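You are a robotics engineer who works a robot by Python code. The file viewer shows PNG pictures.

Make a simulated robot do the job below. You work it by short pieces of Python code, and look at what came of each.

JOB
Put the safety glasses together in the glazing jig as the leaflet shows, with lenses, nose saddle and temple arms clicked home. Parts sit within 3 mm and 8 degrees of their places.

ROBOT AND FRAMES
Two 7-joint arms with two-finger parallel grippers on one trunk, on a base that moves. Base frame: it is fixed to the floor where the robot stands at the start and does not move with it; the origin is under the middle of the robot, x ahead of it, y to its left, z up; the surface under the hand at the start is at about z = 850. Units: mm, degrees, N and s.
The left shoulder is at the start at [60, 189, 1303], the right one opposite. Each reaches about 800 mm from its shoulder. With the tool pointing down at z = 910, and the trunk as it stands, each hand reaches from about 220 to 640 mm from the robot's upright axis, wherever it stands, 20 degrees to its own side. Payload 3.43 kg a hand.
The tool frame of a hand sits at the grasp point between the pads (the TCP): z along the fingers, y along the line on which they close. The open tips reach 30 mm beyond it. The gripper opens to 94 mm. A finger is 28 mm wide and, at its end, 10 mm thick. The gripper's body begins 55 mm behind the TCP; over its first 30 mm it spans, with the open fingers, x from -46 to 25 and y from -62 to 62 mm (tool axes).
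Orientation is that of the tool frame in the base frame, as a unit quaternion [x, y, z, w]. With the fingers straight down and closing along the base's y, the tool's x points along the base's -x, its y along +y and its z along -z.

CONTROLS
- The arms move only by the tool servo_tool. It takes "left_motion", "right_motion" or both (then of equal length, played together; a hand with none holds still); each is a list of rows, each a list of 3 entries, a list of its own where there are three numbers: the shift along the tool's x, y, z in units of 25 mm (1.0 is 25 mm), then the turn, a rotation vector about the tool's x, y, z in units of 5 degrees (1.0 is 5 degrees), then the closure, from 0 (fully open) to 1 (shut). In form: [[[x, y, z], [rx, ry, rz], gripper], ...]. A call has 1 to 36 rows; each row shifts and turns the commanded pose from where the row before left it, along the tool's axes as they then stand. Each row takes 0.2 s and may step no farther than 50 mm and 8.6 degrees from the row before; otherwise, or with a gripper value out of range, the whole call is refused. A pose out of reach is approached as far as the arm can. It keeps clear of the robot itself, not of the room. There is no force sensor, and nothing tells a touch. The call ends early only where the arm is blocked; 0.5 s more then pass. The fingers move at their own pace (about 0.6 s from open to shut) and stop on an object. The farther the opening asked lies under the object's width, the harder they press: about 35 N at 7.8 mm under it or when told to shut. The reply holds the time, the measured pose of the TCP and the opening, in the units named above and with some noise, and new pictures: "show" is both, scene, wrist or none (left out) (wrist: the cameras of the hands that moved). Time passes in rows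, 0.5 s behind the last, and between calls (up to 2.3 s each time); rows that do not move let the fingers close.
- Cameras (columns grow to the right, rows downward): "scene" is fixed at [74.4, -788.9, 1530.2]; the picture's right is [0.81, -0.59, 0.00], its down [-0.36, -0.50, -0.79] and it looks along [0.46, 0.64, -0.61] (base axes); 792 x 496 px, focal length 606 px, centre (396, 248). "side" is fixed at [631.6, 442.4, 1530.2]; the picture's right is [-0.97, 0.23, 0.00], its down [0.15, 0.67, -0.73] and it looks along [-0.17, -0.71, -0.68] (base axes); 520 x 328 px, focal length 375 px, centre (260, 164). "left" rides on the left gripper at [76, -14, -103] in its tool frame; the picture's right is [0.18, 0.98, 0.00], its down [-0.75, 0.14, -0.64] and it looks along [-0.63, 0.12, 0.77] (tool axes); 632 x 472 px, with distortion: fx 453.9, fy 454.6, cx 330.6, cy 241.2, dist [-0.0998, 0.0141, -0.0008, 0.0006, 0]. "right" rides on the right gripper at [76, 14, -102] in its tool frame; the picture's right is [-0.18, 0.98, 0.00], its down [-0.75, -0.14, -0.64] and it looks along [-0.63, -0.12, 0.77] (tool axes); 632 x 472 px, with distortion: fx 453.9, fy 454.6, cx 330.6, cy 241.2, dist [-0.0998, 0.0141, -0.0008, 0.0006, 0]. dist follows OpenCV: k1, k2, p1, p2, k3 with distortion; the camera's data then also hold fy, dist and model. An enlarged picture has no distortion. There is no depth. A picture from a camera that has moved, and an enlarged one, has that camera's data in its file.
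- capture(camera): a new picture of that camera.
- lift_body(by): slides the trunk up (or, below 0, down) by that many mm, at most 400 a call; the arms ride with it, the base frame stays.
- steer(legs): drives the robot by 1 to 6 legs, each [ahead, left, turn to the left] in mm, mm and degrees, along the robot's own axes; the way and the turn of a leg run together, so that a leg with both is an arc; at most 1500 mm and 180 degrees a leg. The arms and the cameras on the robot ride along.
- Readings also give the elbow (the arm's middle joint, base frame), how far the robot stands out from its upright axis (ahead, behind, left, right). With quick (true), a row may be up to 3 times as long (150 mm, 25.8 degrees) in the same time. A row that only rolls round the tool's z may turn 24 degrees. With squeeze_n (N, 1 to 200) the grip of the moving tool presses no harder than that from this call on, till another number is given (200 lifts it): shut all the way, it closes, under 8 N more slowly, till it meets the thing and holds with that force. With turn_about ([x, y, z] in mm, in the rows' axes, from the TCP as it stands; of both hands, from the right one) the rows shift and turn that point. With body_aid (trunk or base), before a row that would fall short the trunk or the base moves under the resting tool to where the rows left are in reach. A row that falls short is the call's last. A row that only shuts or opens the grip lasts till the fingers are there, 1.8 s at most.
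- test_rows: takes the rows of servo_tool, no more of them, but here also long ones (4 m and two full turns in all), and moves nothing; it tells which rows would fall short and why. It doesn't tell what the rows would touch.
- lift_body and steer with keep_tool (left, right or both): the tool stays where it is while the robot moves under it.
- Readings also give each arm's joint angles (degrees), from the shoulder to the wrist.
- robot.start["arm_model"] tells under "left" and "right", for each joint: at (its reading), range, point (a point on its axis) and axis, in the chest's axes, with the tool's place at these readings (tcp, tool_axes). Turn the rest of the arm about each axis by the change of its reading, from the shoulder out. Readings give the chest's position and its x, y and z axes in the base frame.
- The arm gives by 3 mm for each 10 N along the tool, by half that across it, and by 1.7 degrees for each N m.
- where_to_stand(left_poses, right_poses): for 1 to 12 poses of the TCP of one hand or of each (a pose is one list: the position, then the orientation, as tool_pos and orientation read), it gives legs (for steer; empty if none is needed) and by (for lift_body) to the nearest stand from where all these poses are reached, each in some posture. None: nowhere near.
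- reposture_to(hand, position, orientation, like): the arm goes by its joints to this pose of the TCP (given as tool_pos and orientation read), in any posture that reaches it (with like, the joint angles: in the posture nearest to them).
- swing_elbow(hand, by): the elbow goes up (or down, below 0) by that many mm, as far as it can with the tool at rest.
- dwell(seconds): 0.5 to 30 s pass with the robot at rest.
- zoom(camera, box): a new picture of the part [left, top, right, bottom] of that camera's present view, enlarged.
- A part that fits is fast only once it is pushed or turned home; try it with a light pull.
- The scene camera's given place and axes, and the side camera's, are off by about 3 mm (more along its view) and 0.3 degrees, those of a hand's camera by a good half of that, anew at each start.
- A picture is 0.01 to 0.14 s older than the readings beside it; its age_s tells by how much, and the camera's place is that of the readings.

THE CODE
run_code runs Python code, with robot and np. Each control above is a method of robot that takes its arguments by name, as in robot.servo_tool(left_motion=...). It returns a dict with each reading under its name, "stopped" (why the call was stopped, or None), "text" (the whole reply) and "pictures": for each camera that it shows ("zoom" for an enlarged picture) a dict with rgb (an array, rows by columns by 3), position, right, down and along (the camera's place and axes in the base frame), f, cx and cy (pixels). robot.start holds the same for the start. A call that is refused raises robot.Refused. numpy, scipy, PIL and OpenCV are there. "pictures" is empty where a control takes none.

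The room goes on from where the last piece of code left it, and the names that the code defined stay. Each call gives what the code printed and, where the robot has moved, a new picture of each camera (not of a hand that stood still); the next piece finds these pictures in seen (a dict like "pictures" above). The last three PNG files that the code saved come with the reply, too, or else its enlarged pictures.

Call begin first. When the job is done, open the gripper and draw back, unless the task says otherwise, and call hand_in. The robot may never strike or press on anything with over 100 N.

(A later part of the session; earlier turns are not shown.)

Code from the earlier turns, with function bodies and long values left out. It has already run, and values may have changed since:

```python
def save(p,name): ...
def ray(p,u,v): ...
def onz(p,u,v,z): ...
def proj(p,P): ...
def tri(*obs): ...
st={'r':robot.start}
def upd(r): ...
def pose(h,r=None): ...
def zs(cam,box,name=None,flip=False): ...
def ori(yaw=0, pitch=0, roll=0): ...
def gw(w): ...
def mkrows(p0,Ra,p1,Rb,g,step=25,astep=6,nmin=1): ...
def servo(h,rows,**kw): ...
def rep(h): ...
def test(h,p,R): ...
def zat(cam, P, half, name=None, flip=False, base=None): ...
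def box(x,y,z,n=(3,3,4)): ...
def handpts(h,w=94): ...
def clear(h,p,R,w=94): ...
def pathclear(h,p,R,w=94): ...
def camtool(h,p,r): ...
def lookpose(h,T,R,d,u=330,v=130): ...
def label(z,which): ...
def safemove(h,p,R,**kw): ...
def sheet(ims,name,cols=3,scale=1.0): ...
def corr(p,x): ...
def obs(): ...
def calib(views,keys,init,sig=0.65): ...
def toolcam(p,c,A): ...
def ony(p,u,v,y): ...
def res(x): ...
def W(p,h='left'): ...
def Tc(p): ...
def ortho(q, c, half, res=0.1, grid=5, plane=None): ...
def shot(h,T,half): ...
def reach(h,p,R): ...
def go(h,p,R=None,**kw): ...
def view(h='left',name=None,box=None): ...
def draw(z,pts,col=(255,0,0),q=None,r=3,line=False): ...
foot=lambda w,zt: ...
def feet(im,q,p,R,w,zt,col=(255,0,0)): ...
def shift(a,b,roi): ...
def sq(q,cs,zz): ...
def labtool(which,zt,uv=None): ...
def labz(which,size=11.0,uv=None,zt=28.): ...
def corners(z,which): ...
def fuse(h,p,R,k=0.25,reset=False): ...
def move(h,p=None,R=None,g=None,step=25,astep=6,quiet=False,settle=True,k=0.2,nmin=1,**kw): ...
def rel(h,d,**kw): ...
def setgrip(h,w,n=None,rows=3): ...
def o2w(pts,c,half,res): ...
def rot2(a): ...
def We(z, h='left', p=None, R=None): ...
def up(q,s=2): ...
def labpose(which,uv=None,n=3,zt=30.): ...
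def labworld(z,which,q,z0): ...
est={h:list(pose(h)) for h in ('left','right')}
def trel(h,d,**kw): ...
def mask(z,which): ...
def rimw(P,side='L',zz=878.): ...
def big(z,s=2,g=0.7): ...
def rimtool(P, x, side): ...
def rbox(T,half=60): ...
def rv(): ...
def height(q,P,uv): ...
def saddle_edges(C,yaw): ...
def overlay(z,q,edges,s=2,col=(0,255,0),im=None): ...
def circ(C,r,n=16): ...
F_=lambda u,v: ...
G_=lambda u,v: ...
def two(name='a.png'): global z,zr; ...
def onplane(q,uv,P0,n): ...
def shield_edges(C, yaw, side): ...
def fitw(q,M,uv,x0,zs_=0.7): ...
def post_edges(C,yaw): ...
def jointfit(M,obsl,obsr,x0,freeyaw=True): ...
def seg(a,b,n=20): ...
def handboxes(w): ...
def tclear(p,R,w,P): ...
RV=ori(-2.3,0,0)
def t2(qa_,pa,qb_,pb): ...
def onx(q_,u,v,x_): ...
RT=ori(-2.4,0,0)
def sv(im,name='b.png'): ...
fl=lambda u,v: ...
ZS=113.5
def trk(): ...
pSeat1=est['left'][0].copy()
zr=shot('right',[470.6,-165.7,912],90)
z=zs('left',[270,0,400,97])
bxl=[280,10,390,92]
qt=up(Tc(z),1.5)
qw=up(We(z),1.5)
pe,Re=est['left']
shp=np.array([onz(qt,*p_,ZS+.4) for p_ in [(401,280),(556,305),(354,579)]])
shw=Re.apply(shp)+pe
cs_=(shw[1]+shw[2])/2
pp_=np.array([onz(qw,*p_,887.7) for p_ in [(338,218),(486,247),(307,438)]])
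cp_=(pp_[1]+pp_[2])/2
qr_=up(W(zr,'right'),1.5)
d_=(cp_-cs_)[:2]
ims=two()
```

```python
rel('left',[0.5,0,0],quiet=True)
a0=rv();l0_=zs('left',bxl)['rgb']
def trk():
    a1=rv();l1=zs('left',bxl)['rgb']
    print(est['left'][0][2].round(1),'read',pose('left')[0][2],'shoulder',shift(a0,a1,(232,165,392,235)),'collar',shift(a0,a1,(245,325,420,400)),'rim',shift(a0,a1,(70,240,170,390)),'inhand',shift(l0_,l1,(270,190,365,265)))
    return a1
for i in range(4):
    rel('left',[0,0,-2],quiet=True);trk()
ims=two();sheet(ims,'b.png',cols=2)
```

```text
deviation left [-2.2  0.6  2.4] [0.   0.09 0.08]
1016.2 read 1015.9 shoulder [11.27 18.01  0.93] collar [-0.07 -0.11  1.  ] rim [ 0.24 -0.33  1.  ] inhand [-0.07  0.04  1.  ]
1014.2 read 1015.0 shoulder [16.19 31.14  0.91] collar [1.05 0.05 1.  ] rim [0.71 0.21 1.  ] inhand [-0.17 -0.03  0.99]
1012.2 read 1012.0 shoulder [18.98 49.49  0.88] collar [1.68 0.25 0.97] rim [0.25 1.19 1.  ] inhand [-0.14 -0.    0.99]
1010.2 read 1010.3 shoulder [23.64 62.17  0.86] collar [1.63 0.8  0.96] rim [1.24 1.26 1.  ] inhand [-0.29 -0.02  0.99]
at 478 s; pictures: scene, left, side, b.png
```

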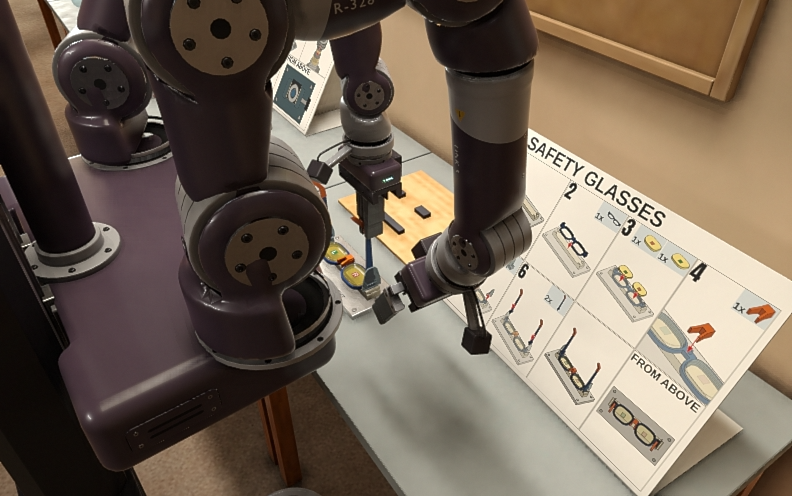

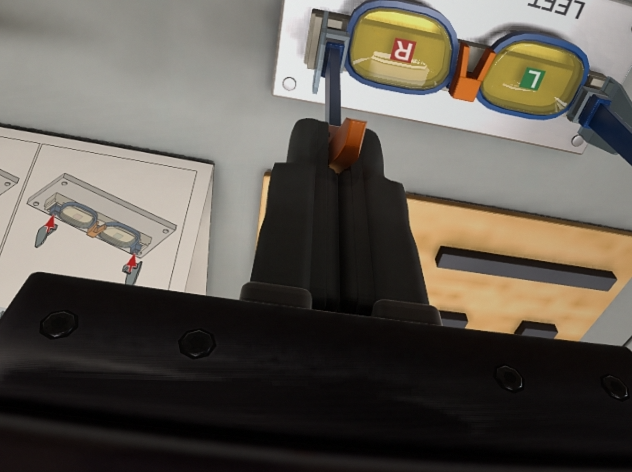

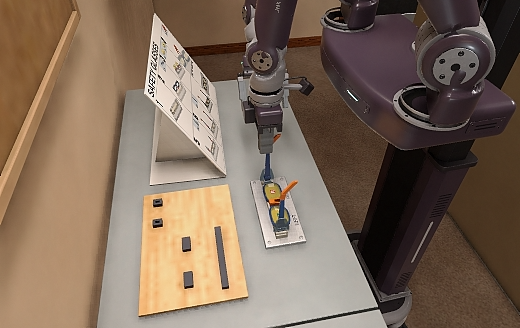

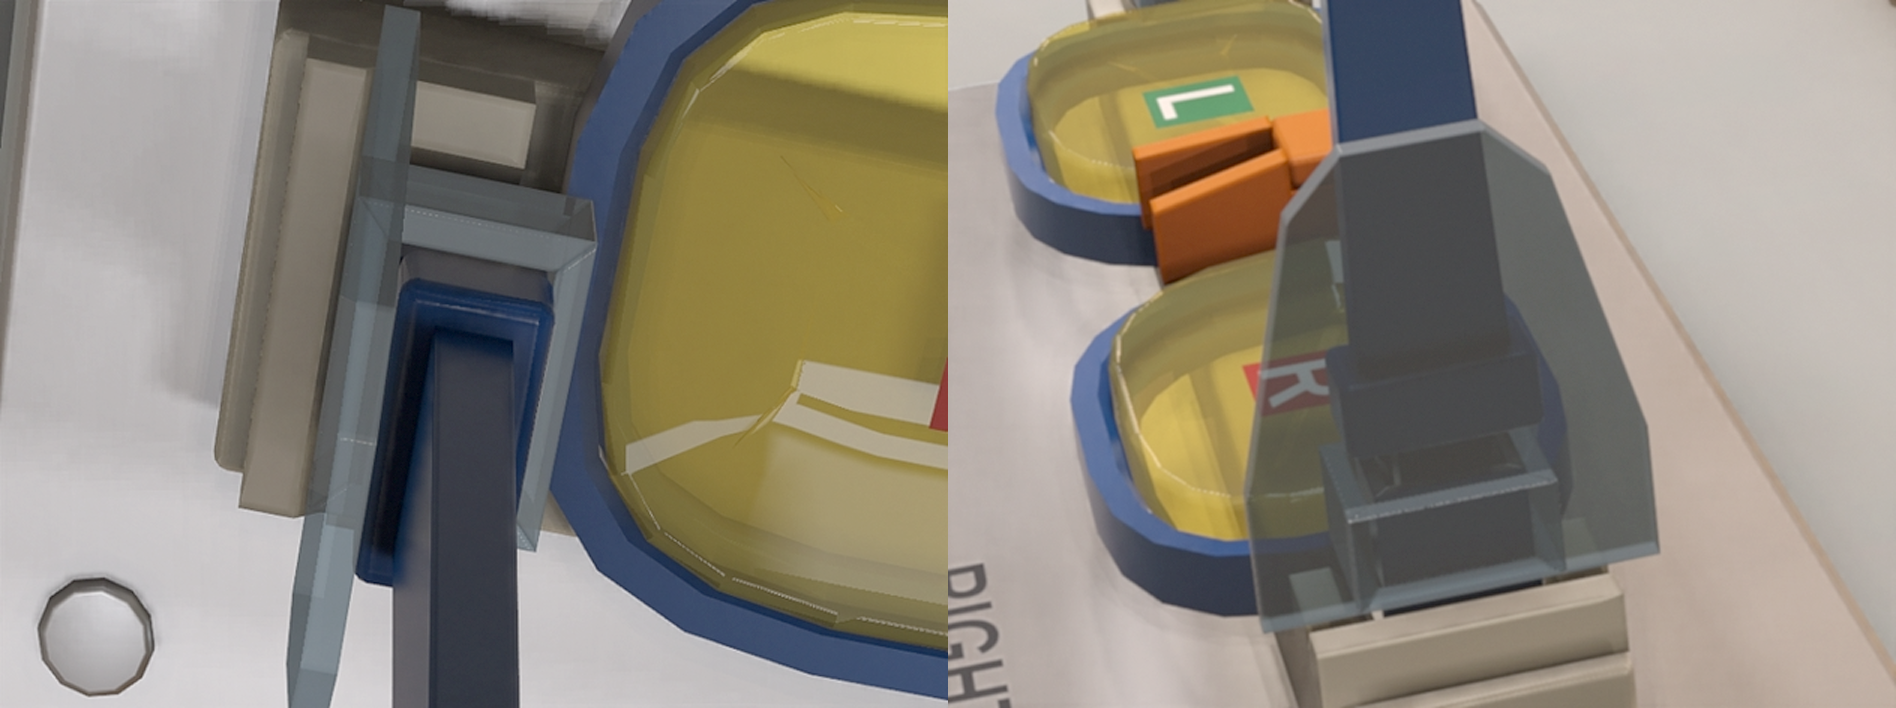

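```python
for i in range(8):
    rel('left',[0,0,-1.35],quiet=True);trk()
ims=two();sheet(ims,'b.png',cols=2)
```

```text
1008.8 read 1008.6 shoulder [26.65 74.94  0.87] collar [1.32 0.96 0.96] rim [1.18 1.52 1.  ] inhand [-0.28 -0.08  0.99]
1007.5 read 1007.5 shoulder [28.85 79.66  0.86] collar [1.51 0.73 0.97] rim [1.31 1.16 1.  ] inhand [-0.35 -0.08  0.99]
1006.1 read 1007.0 shoulder [30.33 82.09  0.81] collar [1.42 0.87 0.97] rim [1.79 1.64 1.  ] inhand [-0.45 -0.2   0.98]
  deviation left [-1.2 -1.2  2.7] [-0.11  0.09  0.08]
1004.8 read 1007.5 shoulder [31.19 82.04  0.79] collar [2.9  0.82 0.97] rim [2.85 1.31 1.  ] inhand [-0.54 -0.22  0.98]
  deviation left [-1.5 -1.3  4.1] [-0.   -0.02 -0.03]
1003.4 read 1007.5 shoulder [31.97 82.46  0.8 ] collar [3.88 0.92 0.96] rim [3.31 0.76 1.  ] inhand [0.87 0.1  0.99]
  deviation left [-1.6 -1.5  5.4] [-0.   -0.02 -0.03]
1002.1 read 1007.5 shoulder [33.37 82.5   0.82] collar [5.59 1.   0.96] rim [4.79 1.75 1.  ] inhand [2.79 0.37 0.98]
  deviation left [-1.4 -1.4  6.8] [ 0.12  0.09 -0.03]
1000.7 read 1007.5 shoulder [34.31 82.56  0.81] collar [6.32 1.11 0.96] rim [5.38 0.92 1.  ] inhand [4.63 0.58 0.98]
  deviation left [-1.4 -1.5  8.1] [ 0.12  0.09 -0.03]
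999.4 read 1007.5 shoulder [36.82 83.4   0.81] collar [9.84 1.26 0.95] rim [7.89 1.39 1.  ] inhand [4.01 0.51 0.98]
at 482 s; pictures: scene, side, b.png
```

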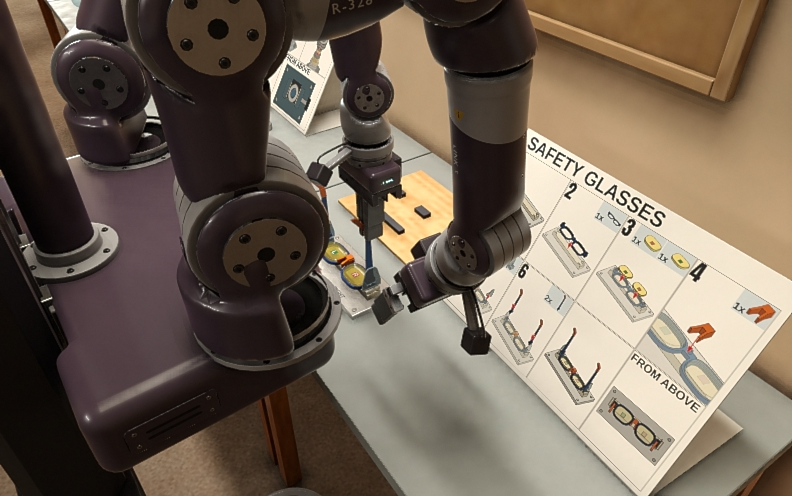

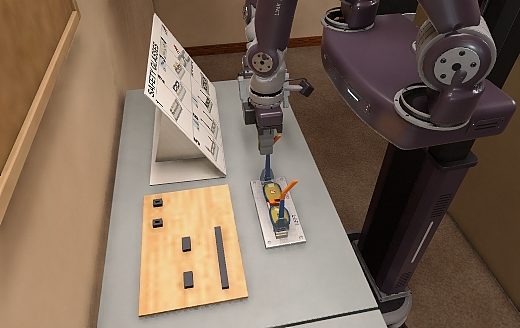

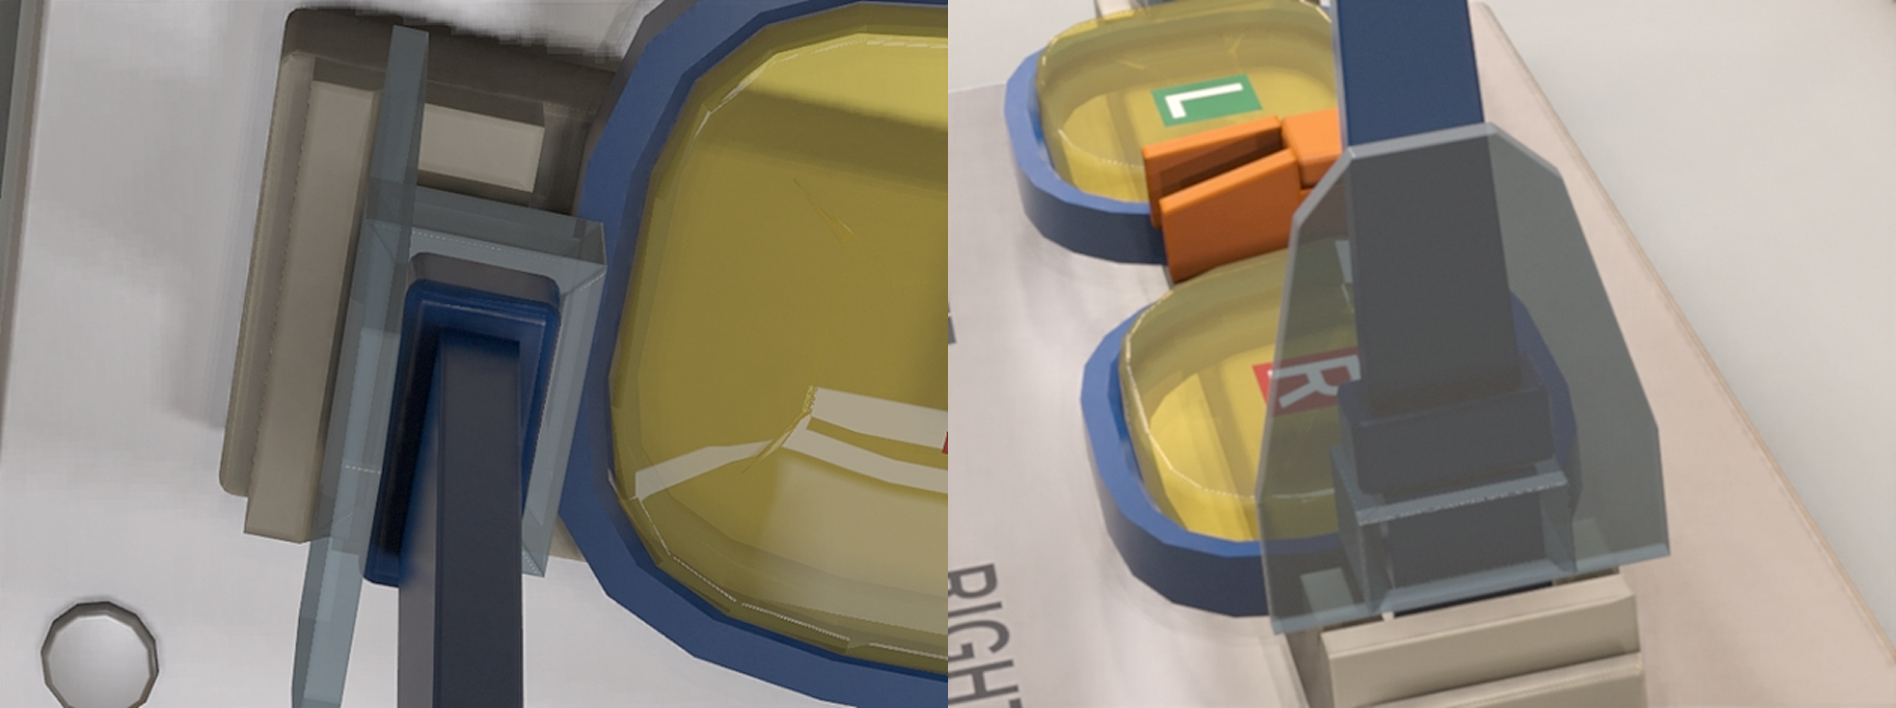

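```python
rel('left',[0,0,7.7],quiet=True,step=3);r0_=trk()
for i in range(2):
    rel('left',[0,0,1.4],quiet=True);r1_=trk()
sheet([big({'rgb':r0_},1.5),big({'rgb':r1_},1.5)],'b.png',cols=2)
```

```text
1007.1 read 1007.6 shoulder [31.18 81.9   0.81] collar [2.79 0.97 0.98] rim [2.5  2.32 1.  ] inhand [ 2.07 -0.09  0.99]
1008.5 read 1007.9 shoulder [29.58 78.68  0.81] collar [0.65 0.63 0.94] rim [ 0.67 -0.86  1.  ] inhand [ 1.97 -0.29  0.99]
1009.9 read 1010.6 shoulder [28.17 67.25  0.81] collar [ 30.91 -21.24   0.64] rim [ -0.8  -11.     0.99] inhand [ 1.8  -0.28  0.99]
at 484 s; pictures: scene, side, b.png
```

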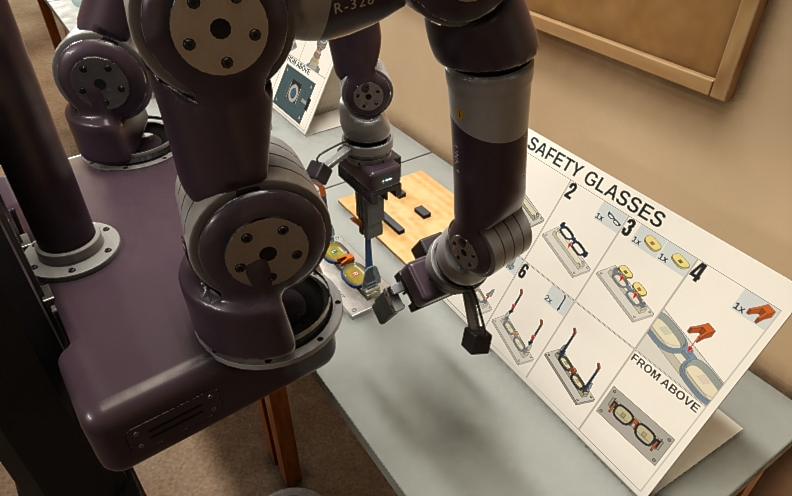

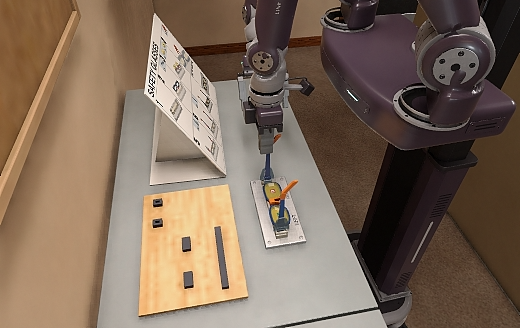

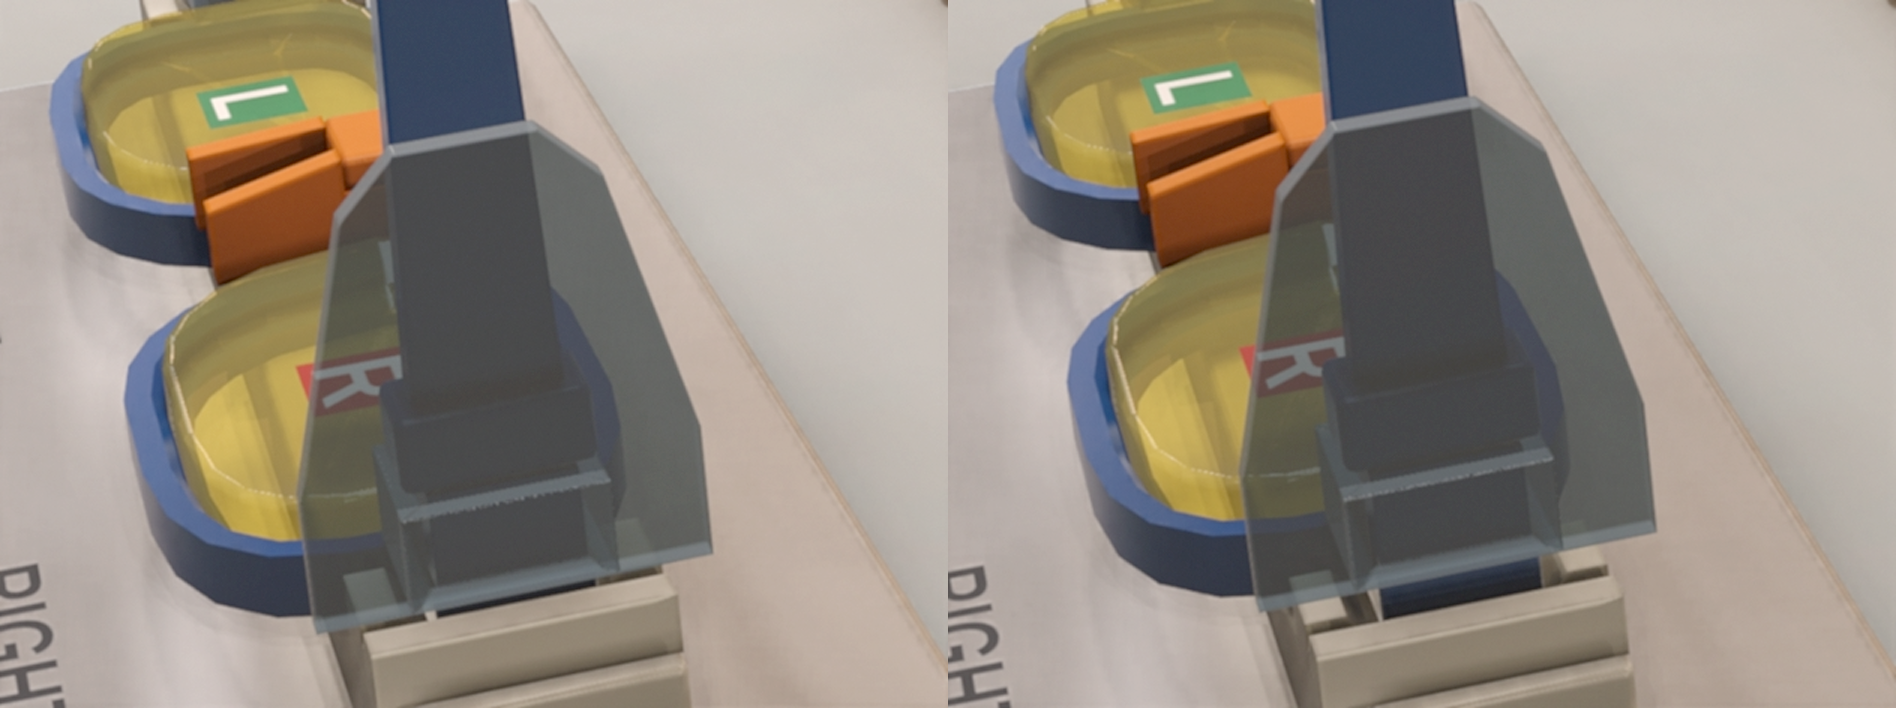

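```python
rel('left',[0,0,-4.6],quiet=True,step=1.5);trk()
rel('left',[0,0,1.7],quiet=True);trk()
setgrip('left',22)
r0_=rv()
rel('left',[0,0,60],step=10)
r1_=rv();print('rim vs before',shift(a0,r1_,(70,240,170,390)),'collar',shift(a0,r1_,(245,325,420,400)),'L label',shift(a0,r1_,(120,40,210,95)))
zr2=shot('right',[472,-110,920],130)
sheet([big({'rgb':r1_},1.5),big({'rgb':zr2['rgb'][::-1,::-1]},1.5)],'b.png',cols=2)
```

```text
1005.3 read 1007.2 shoulder [31.27 82.2   0.81] collar [4.13 1.28 0.99] rim [2.95 1.81 1.  ] inhand [ 0.9  -0.69  0.99]
1007.0 read 1007.4 shoulder [30.04 79.83  0.81] collar [ 1.14 -0.13  0.99] rim [ 1.32 -0.21  1.  ] inhand [ 1.26 -0.77  0.99]
left [ 476.1 -166.4 1007.7] ypr [-2.29  0.11 -0.12] w 22.1 t 486.4
left [ 476.8 -166.2 1068.1] ypr [-2.29 -0.   -0.11] w 22.1 t 488.2
rim vs before [1.5  2.31 1.  ] collar [1.44 0.99 0.99] L label [1.62 1.23 0.99]
at 488 s; pictures: scene, left, side, b.png
```

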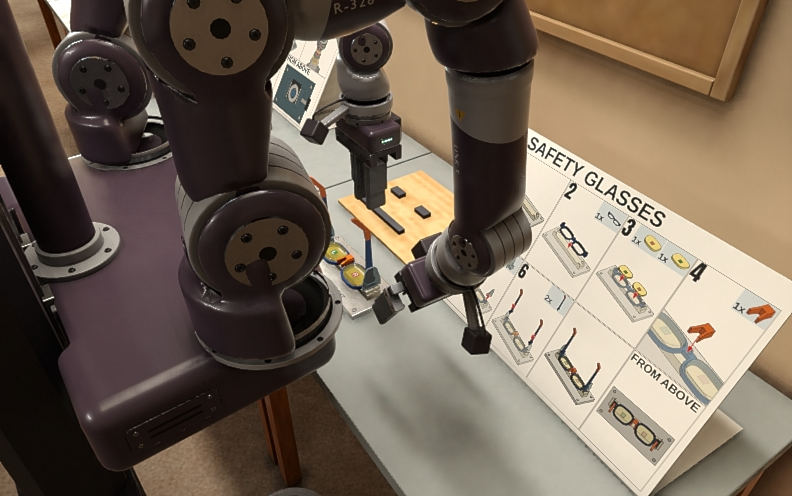

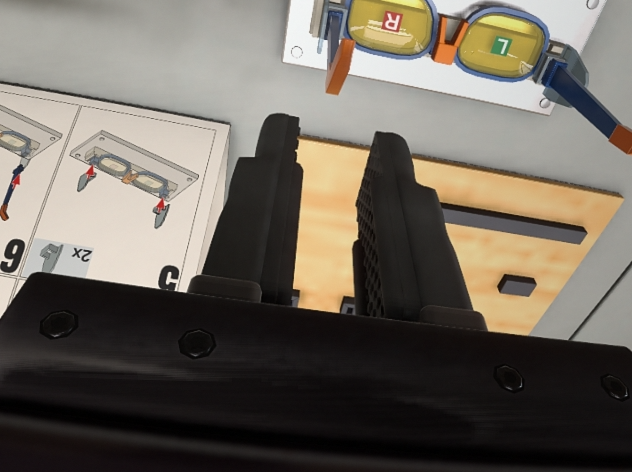

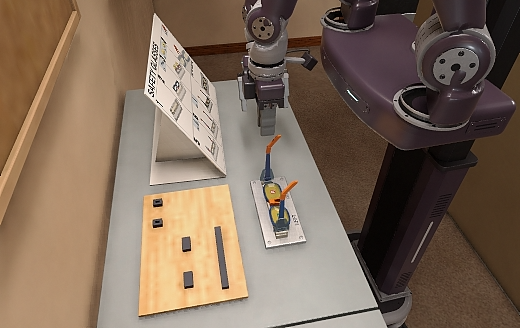

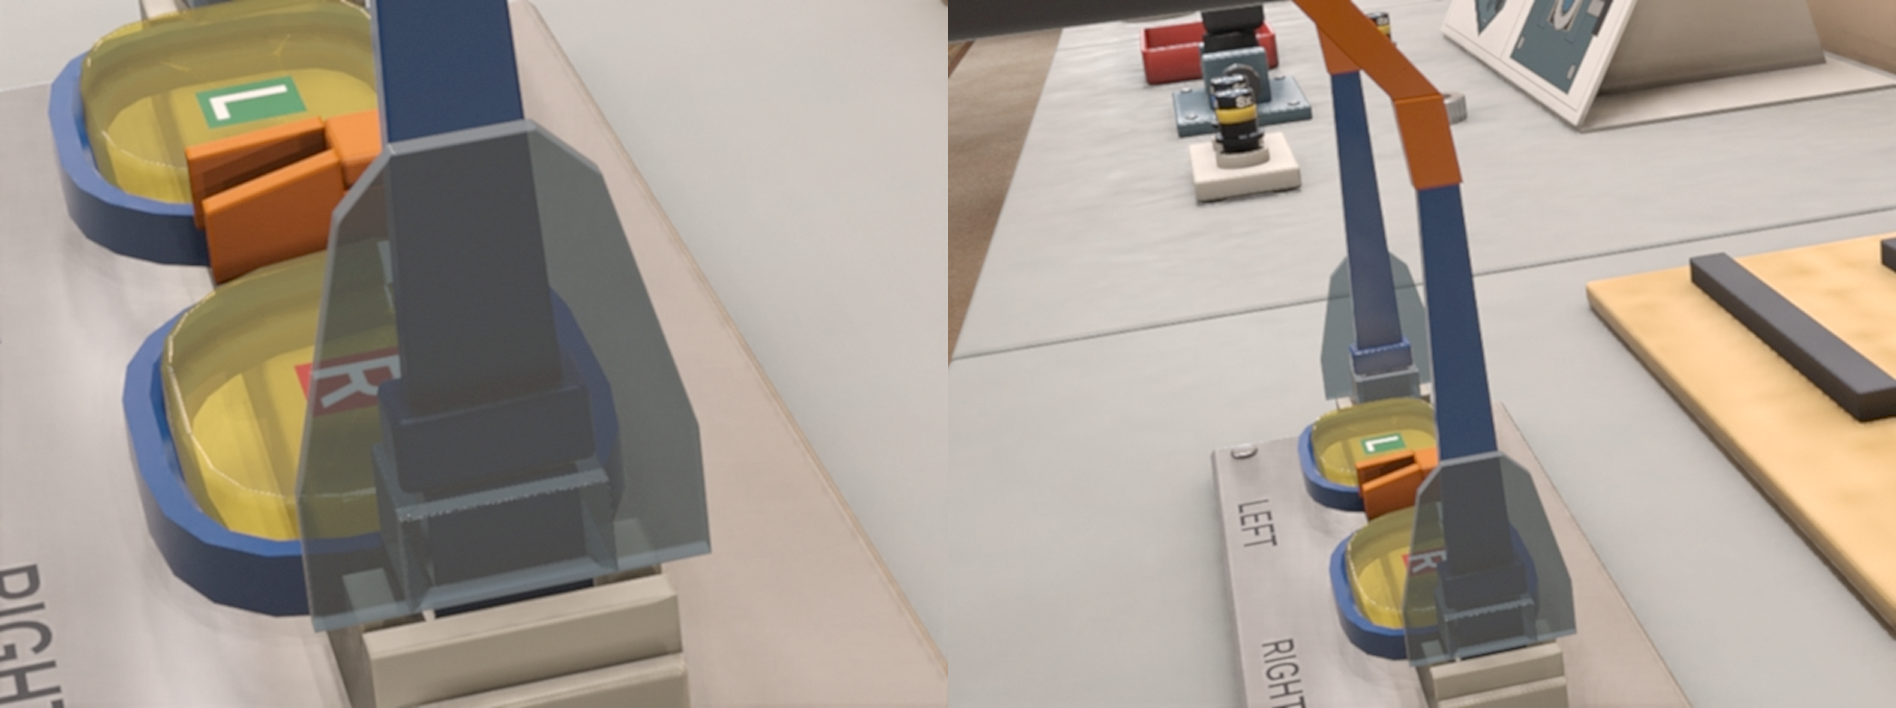

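```python
go('left',[490,-150,1095],RV,chk=False)
go('left',[490,-82,1100],ori(-2.3,-14,0),g=0,chk=False)
z=shot('left',[465,-96,915],170);sv(big({'rgb':z['rgb'][::-1,::-1]},2),'b.png')
a_=zs('scene',[535,315,715,470]);b_=zs('side',[235,125,330,255])
sheet([big(a_,1.2),big(b_,1.8)],'c.png',cols=2)
```

```text
left [ 489.8 -149.3 1095.3] ypr [-2.41 -0.23  0.12] w 22.1 t 489.1
left [ 489.   -80.9 1099.5] ypr [ -2.42 -14.02  -0.05] w 93.9 t 490.3
at 490 s; pictures: scene, left, side, b.png, c.png
```

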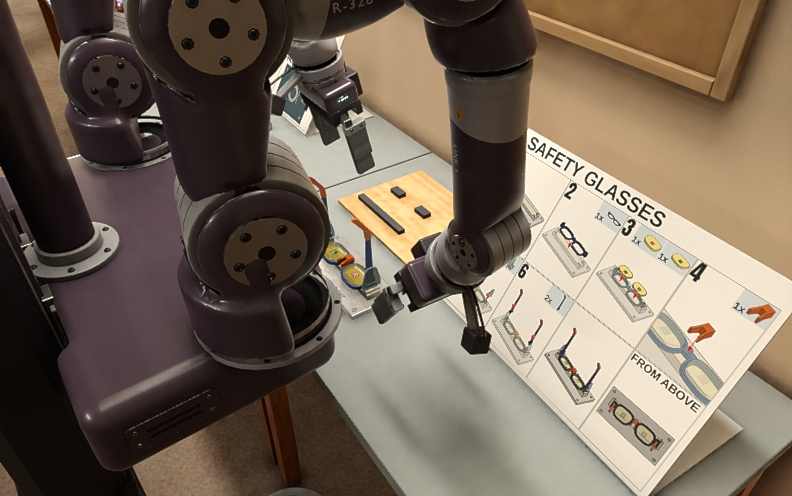

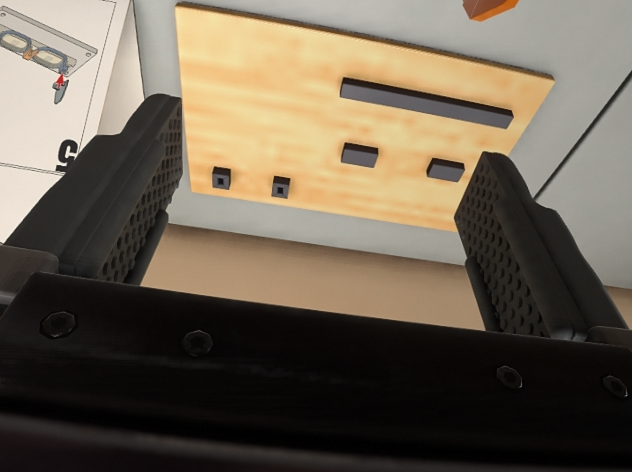

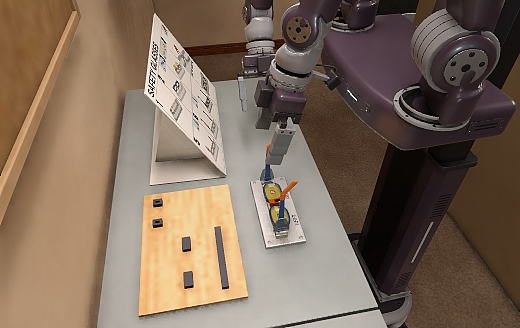

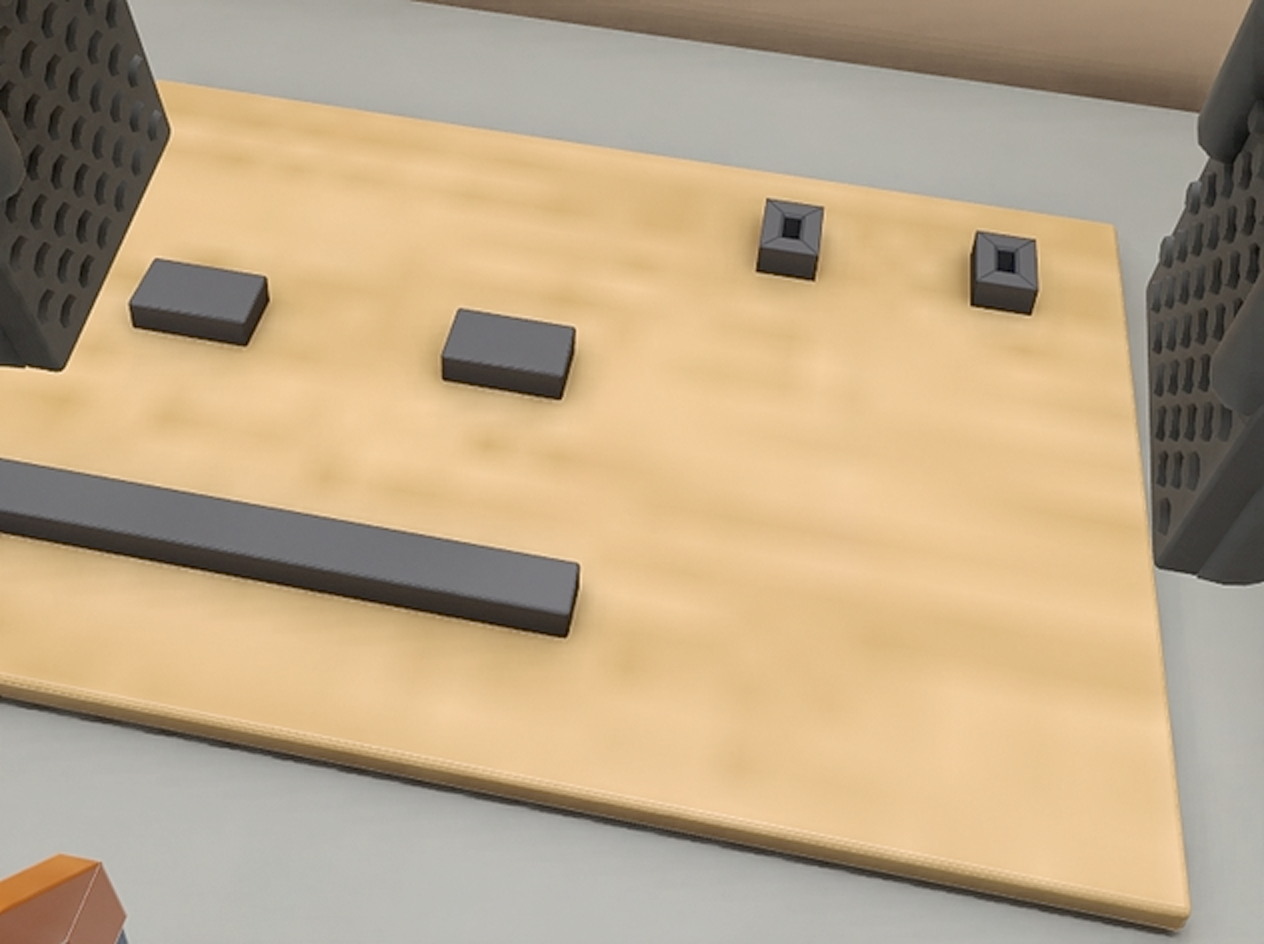

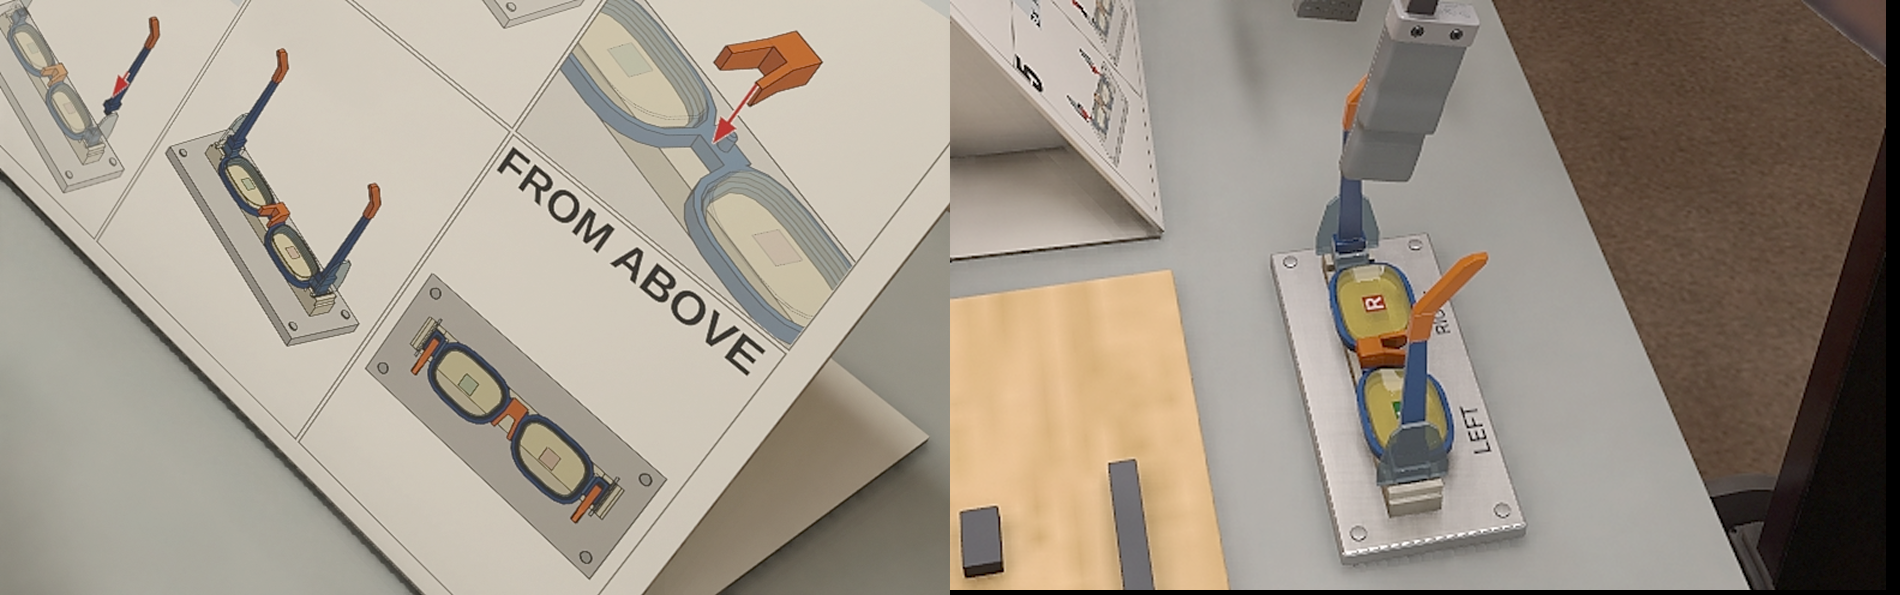

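```python
go('left',[470,-82,1100],ori(-2.3,8,0),chk=False)
z=shot('left',[467,-96,900],190);sv(big({'rgb':z['rgb'][::-1,::-1]},2),'b.png')
go('left',[490,-40,1125],RV,chk=False)
go('left',[480,90,1130],RV,chk=False)
go('right',[430,-420,1080],ori(85,-20,0))
robot.dwell(seconds=2)
a_=zs('side',[235,125,330,255]);f=robot.capture(camera='right')['pictures']['right']
b_=shot('right',[468,-110,925],95)
sheet([big(a_,1.8),big({'rgb':b_['rgb'][::-1,::-1]},1.25)],'c.png',cols=2)
```

```text
left [ 468.3  -82.8 1100.1] ypr [-2.18  7.68 -0.03] w 93.9 t 491.7
left [ 488.7  -39.6 1125.3] ypr [-2.18 -0.   -0.11] w 93.9 t 492.8
left [ 481.1   90.4 1128.7] ypr [-2.18  0.11 -0.12] w 93.9 t 495.1
right [ 429.1 -418.4 1080.6] ypr [ 84.61 -19.81   0.2 ] w 94.0 t 496.7
at 499 s; pictures: scene, right, left, side, b.png, c.png
```

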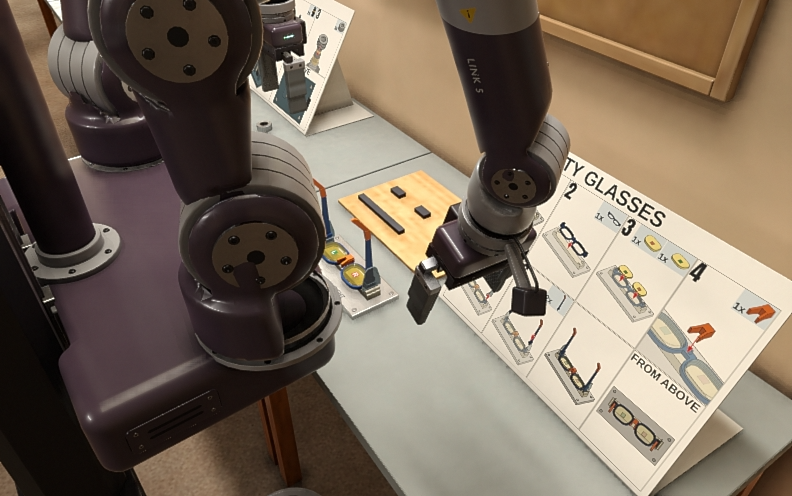

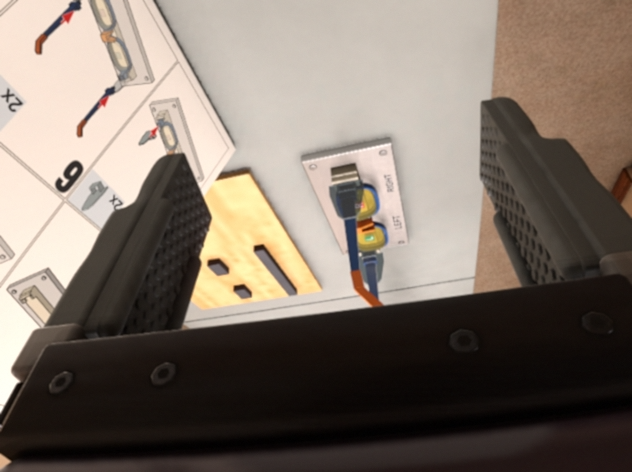

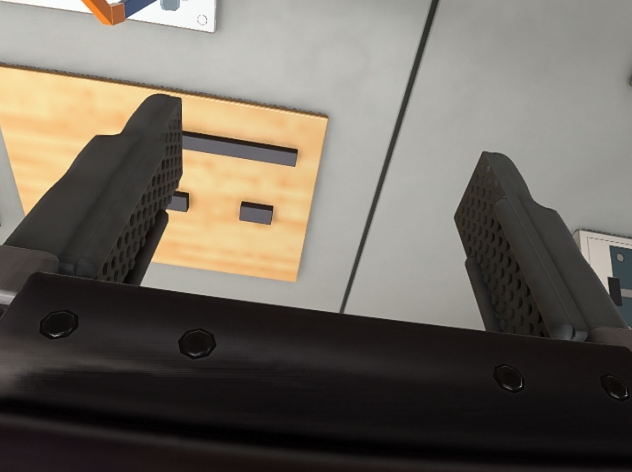

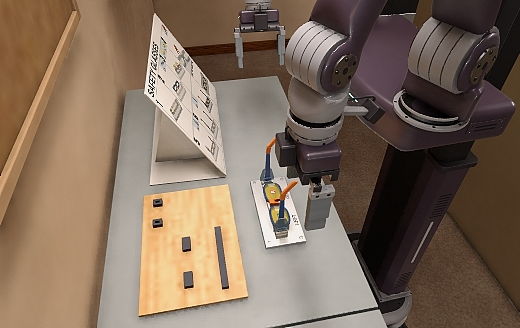

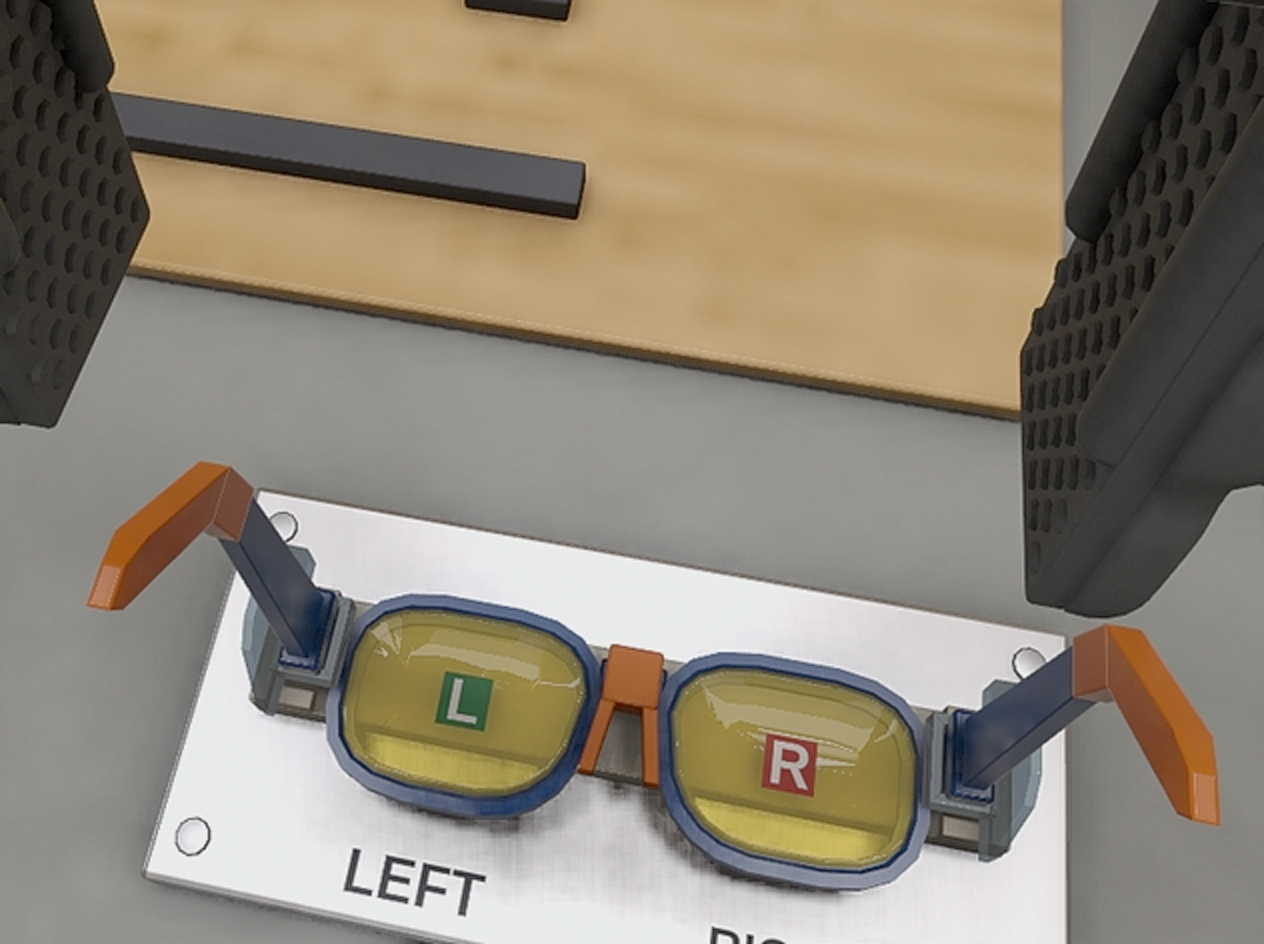

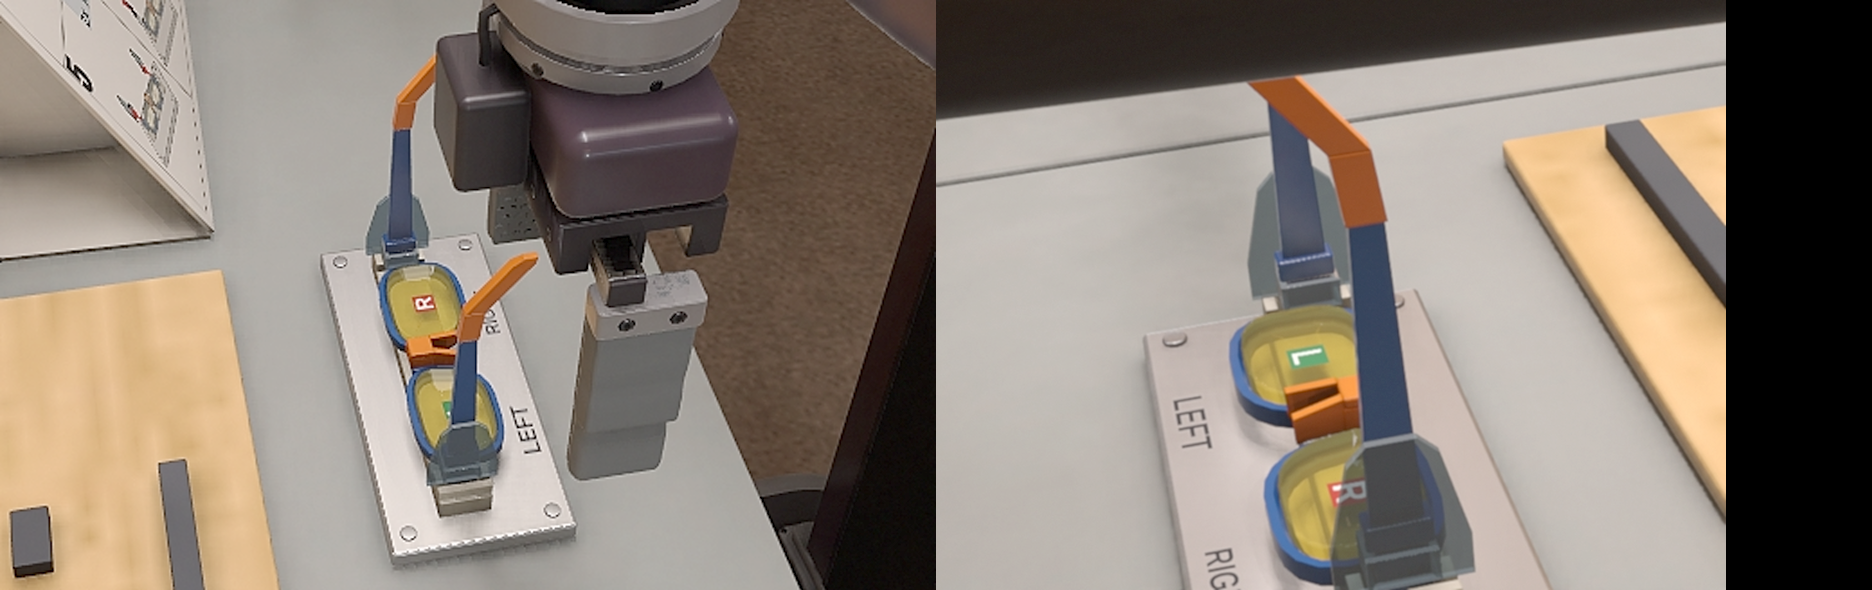

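Request:
hand_in()

```text
Handed in.
```

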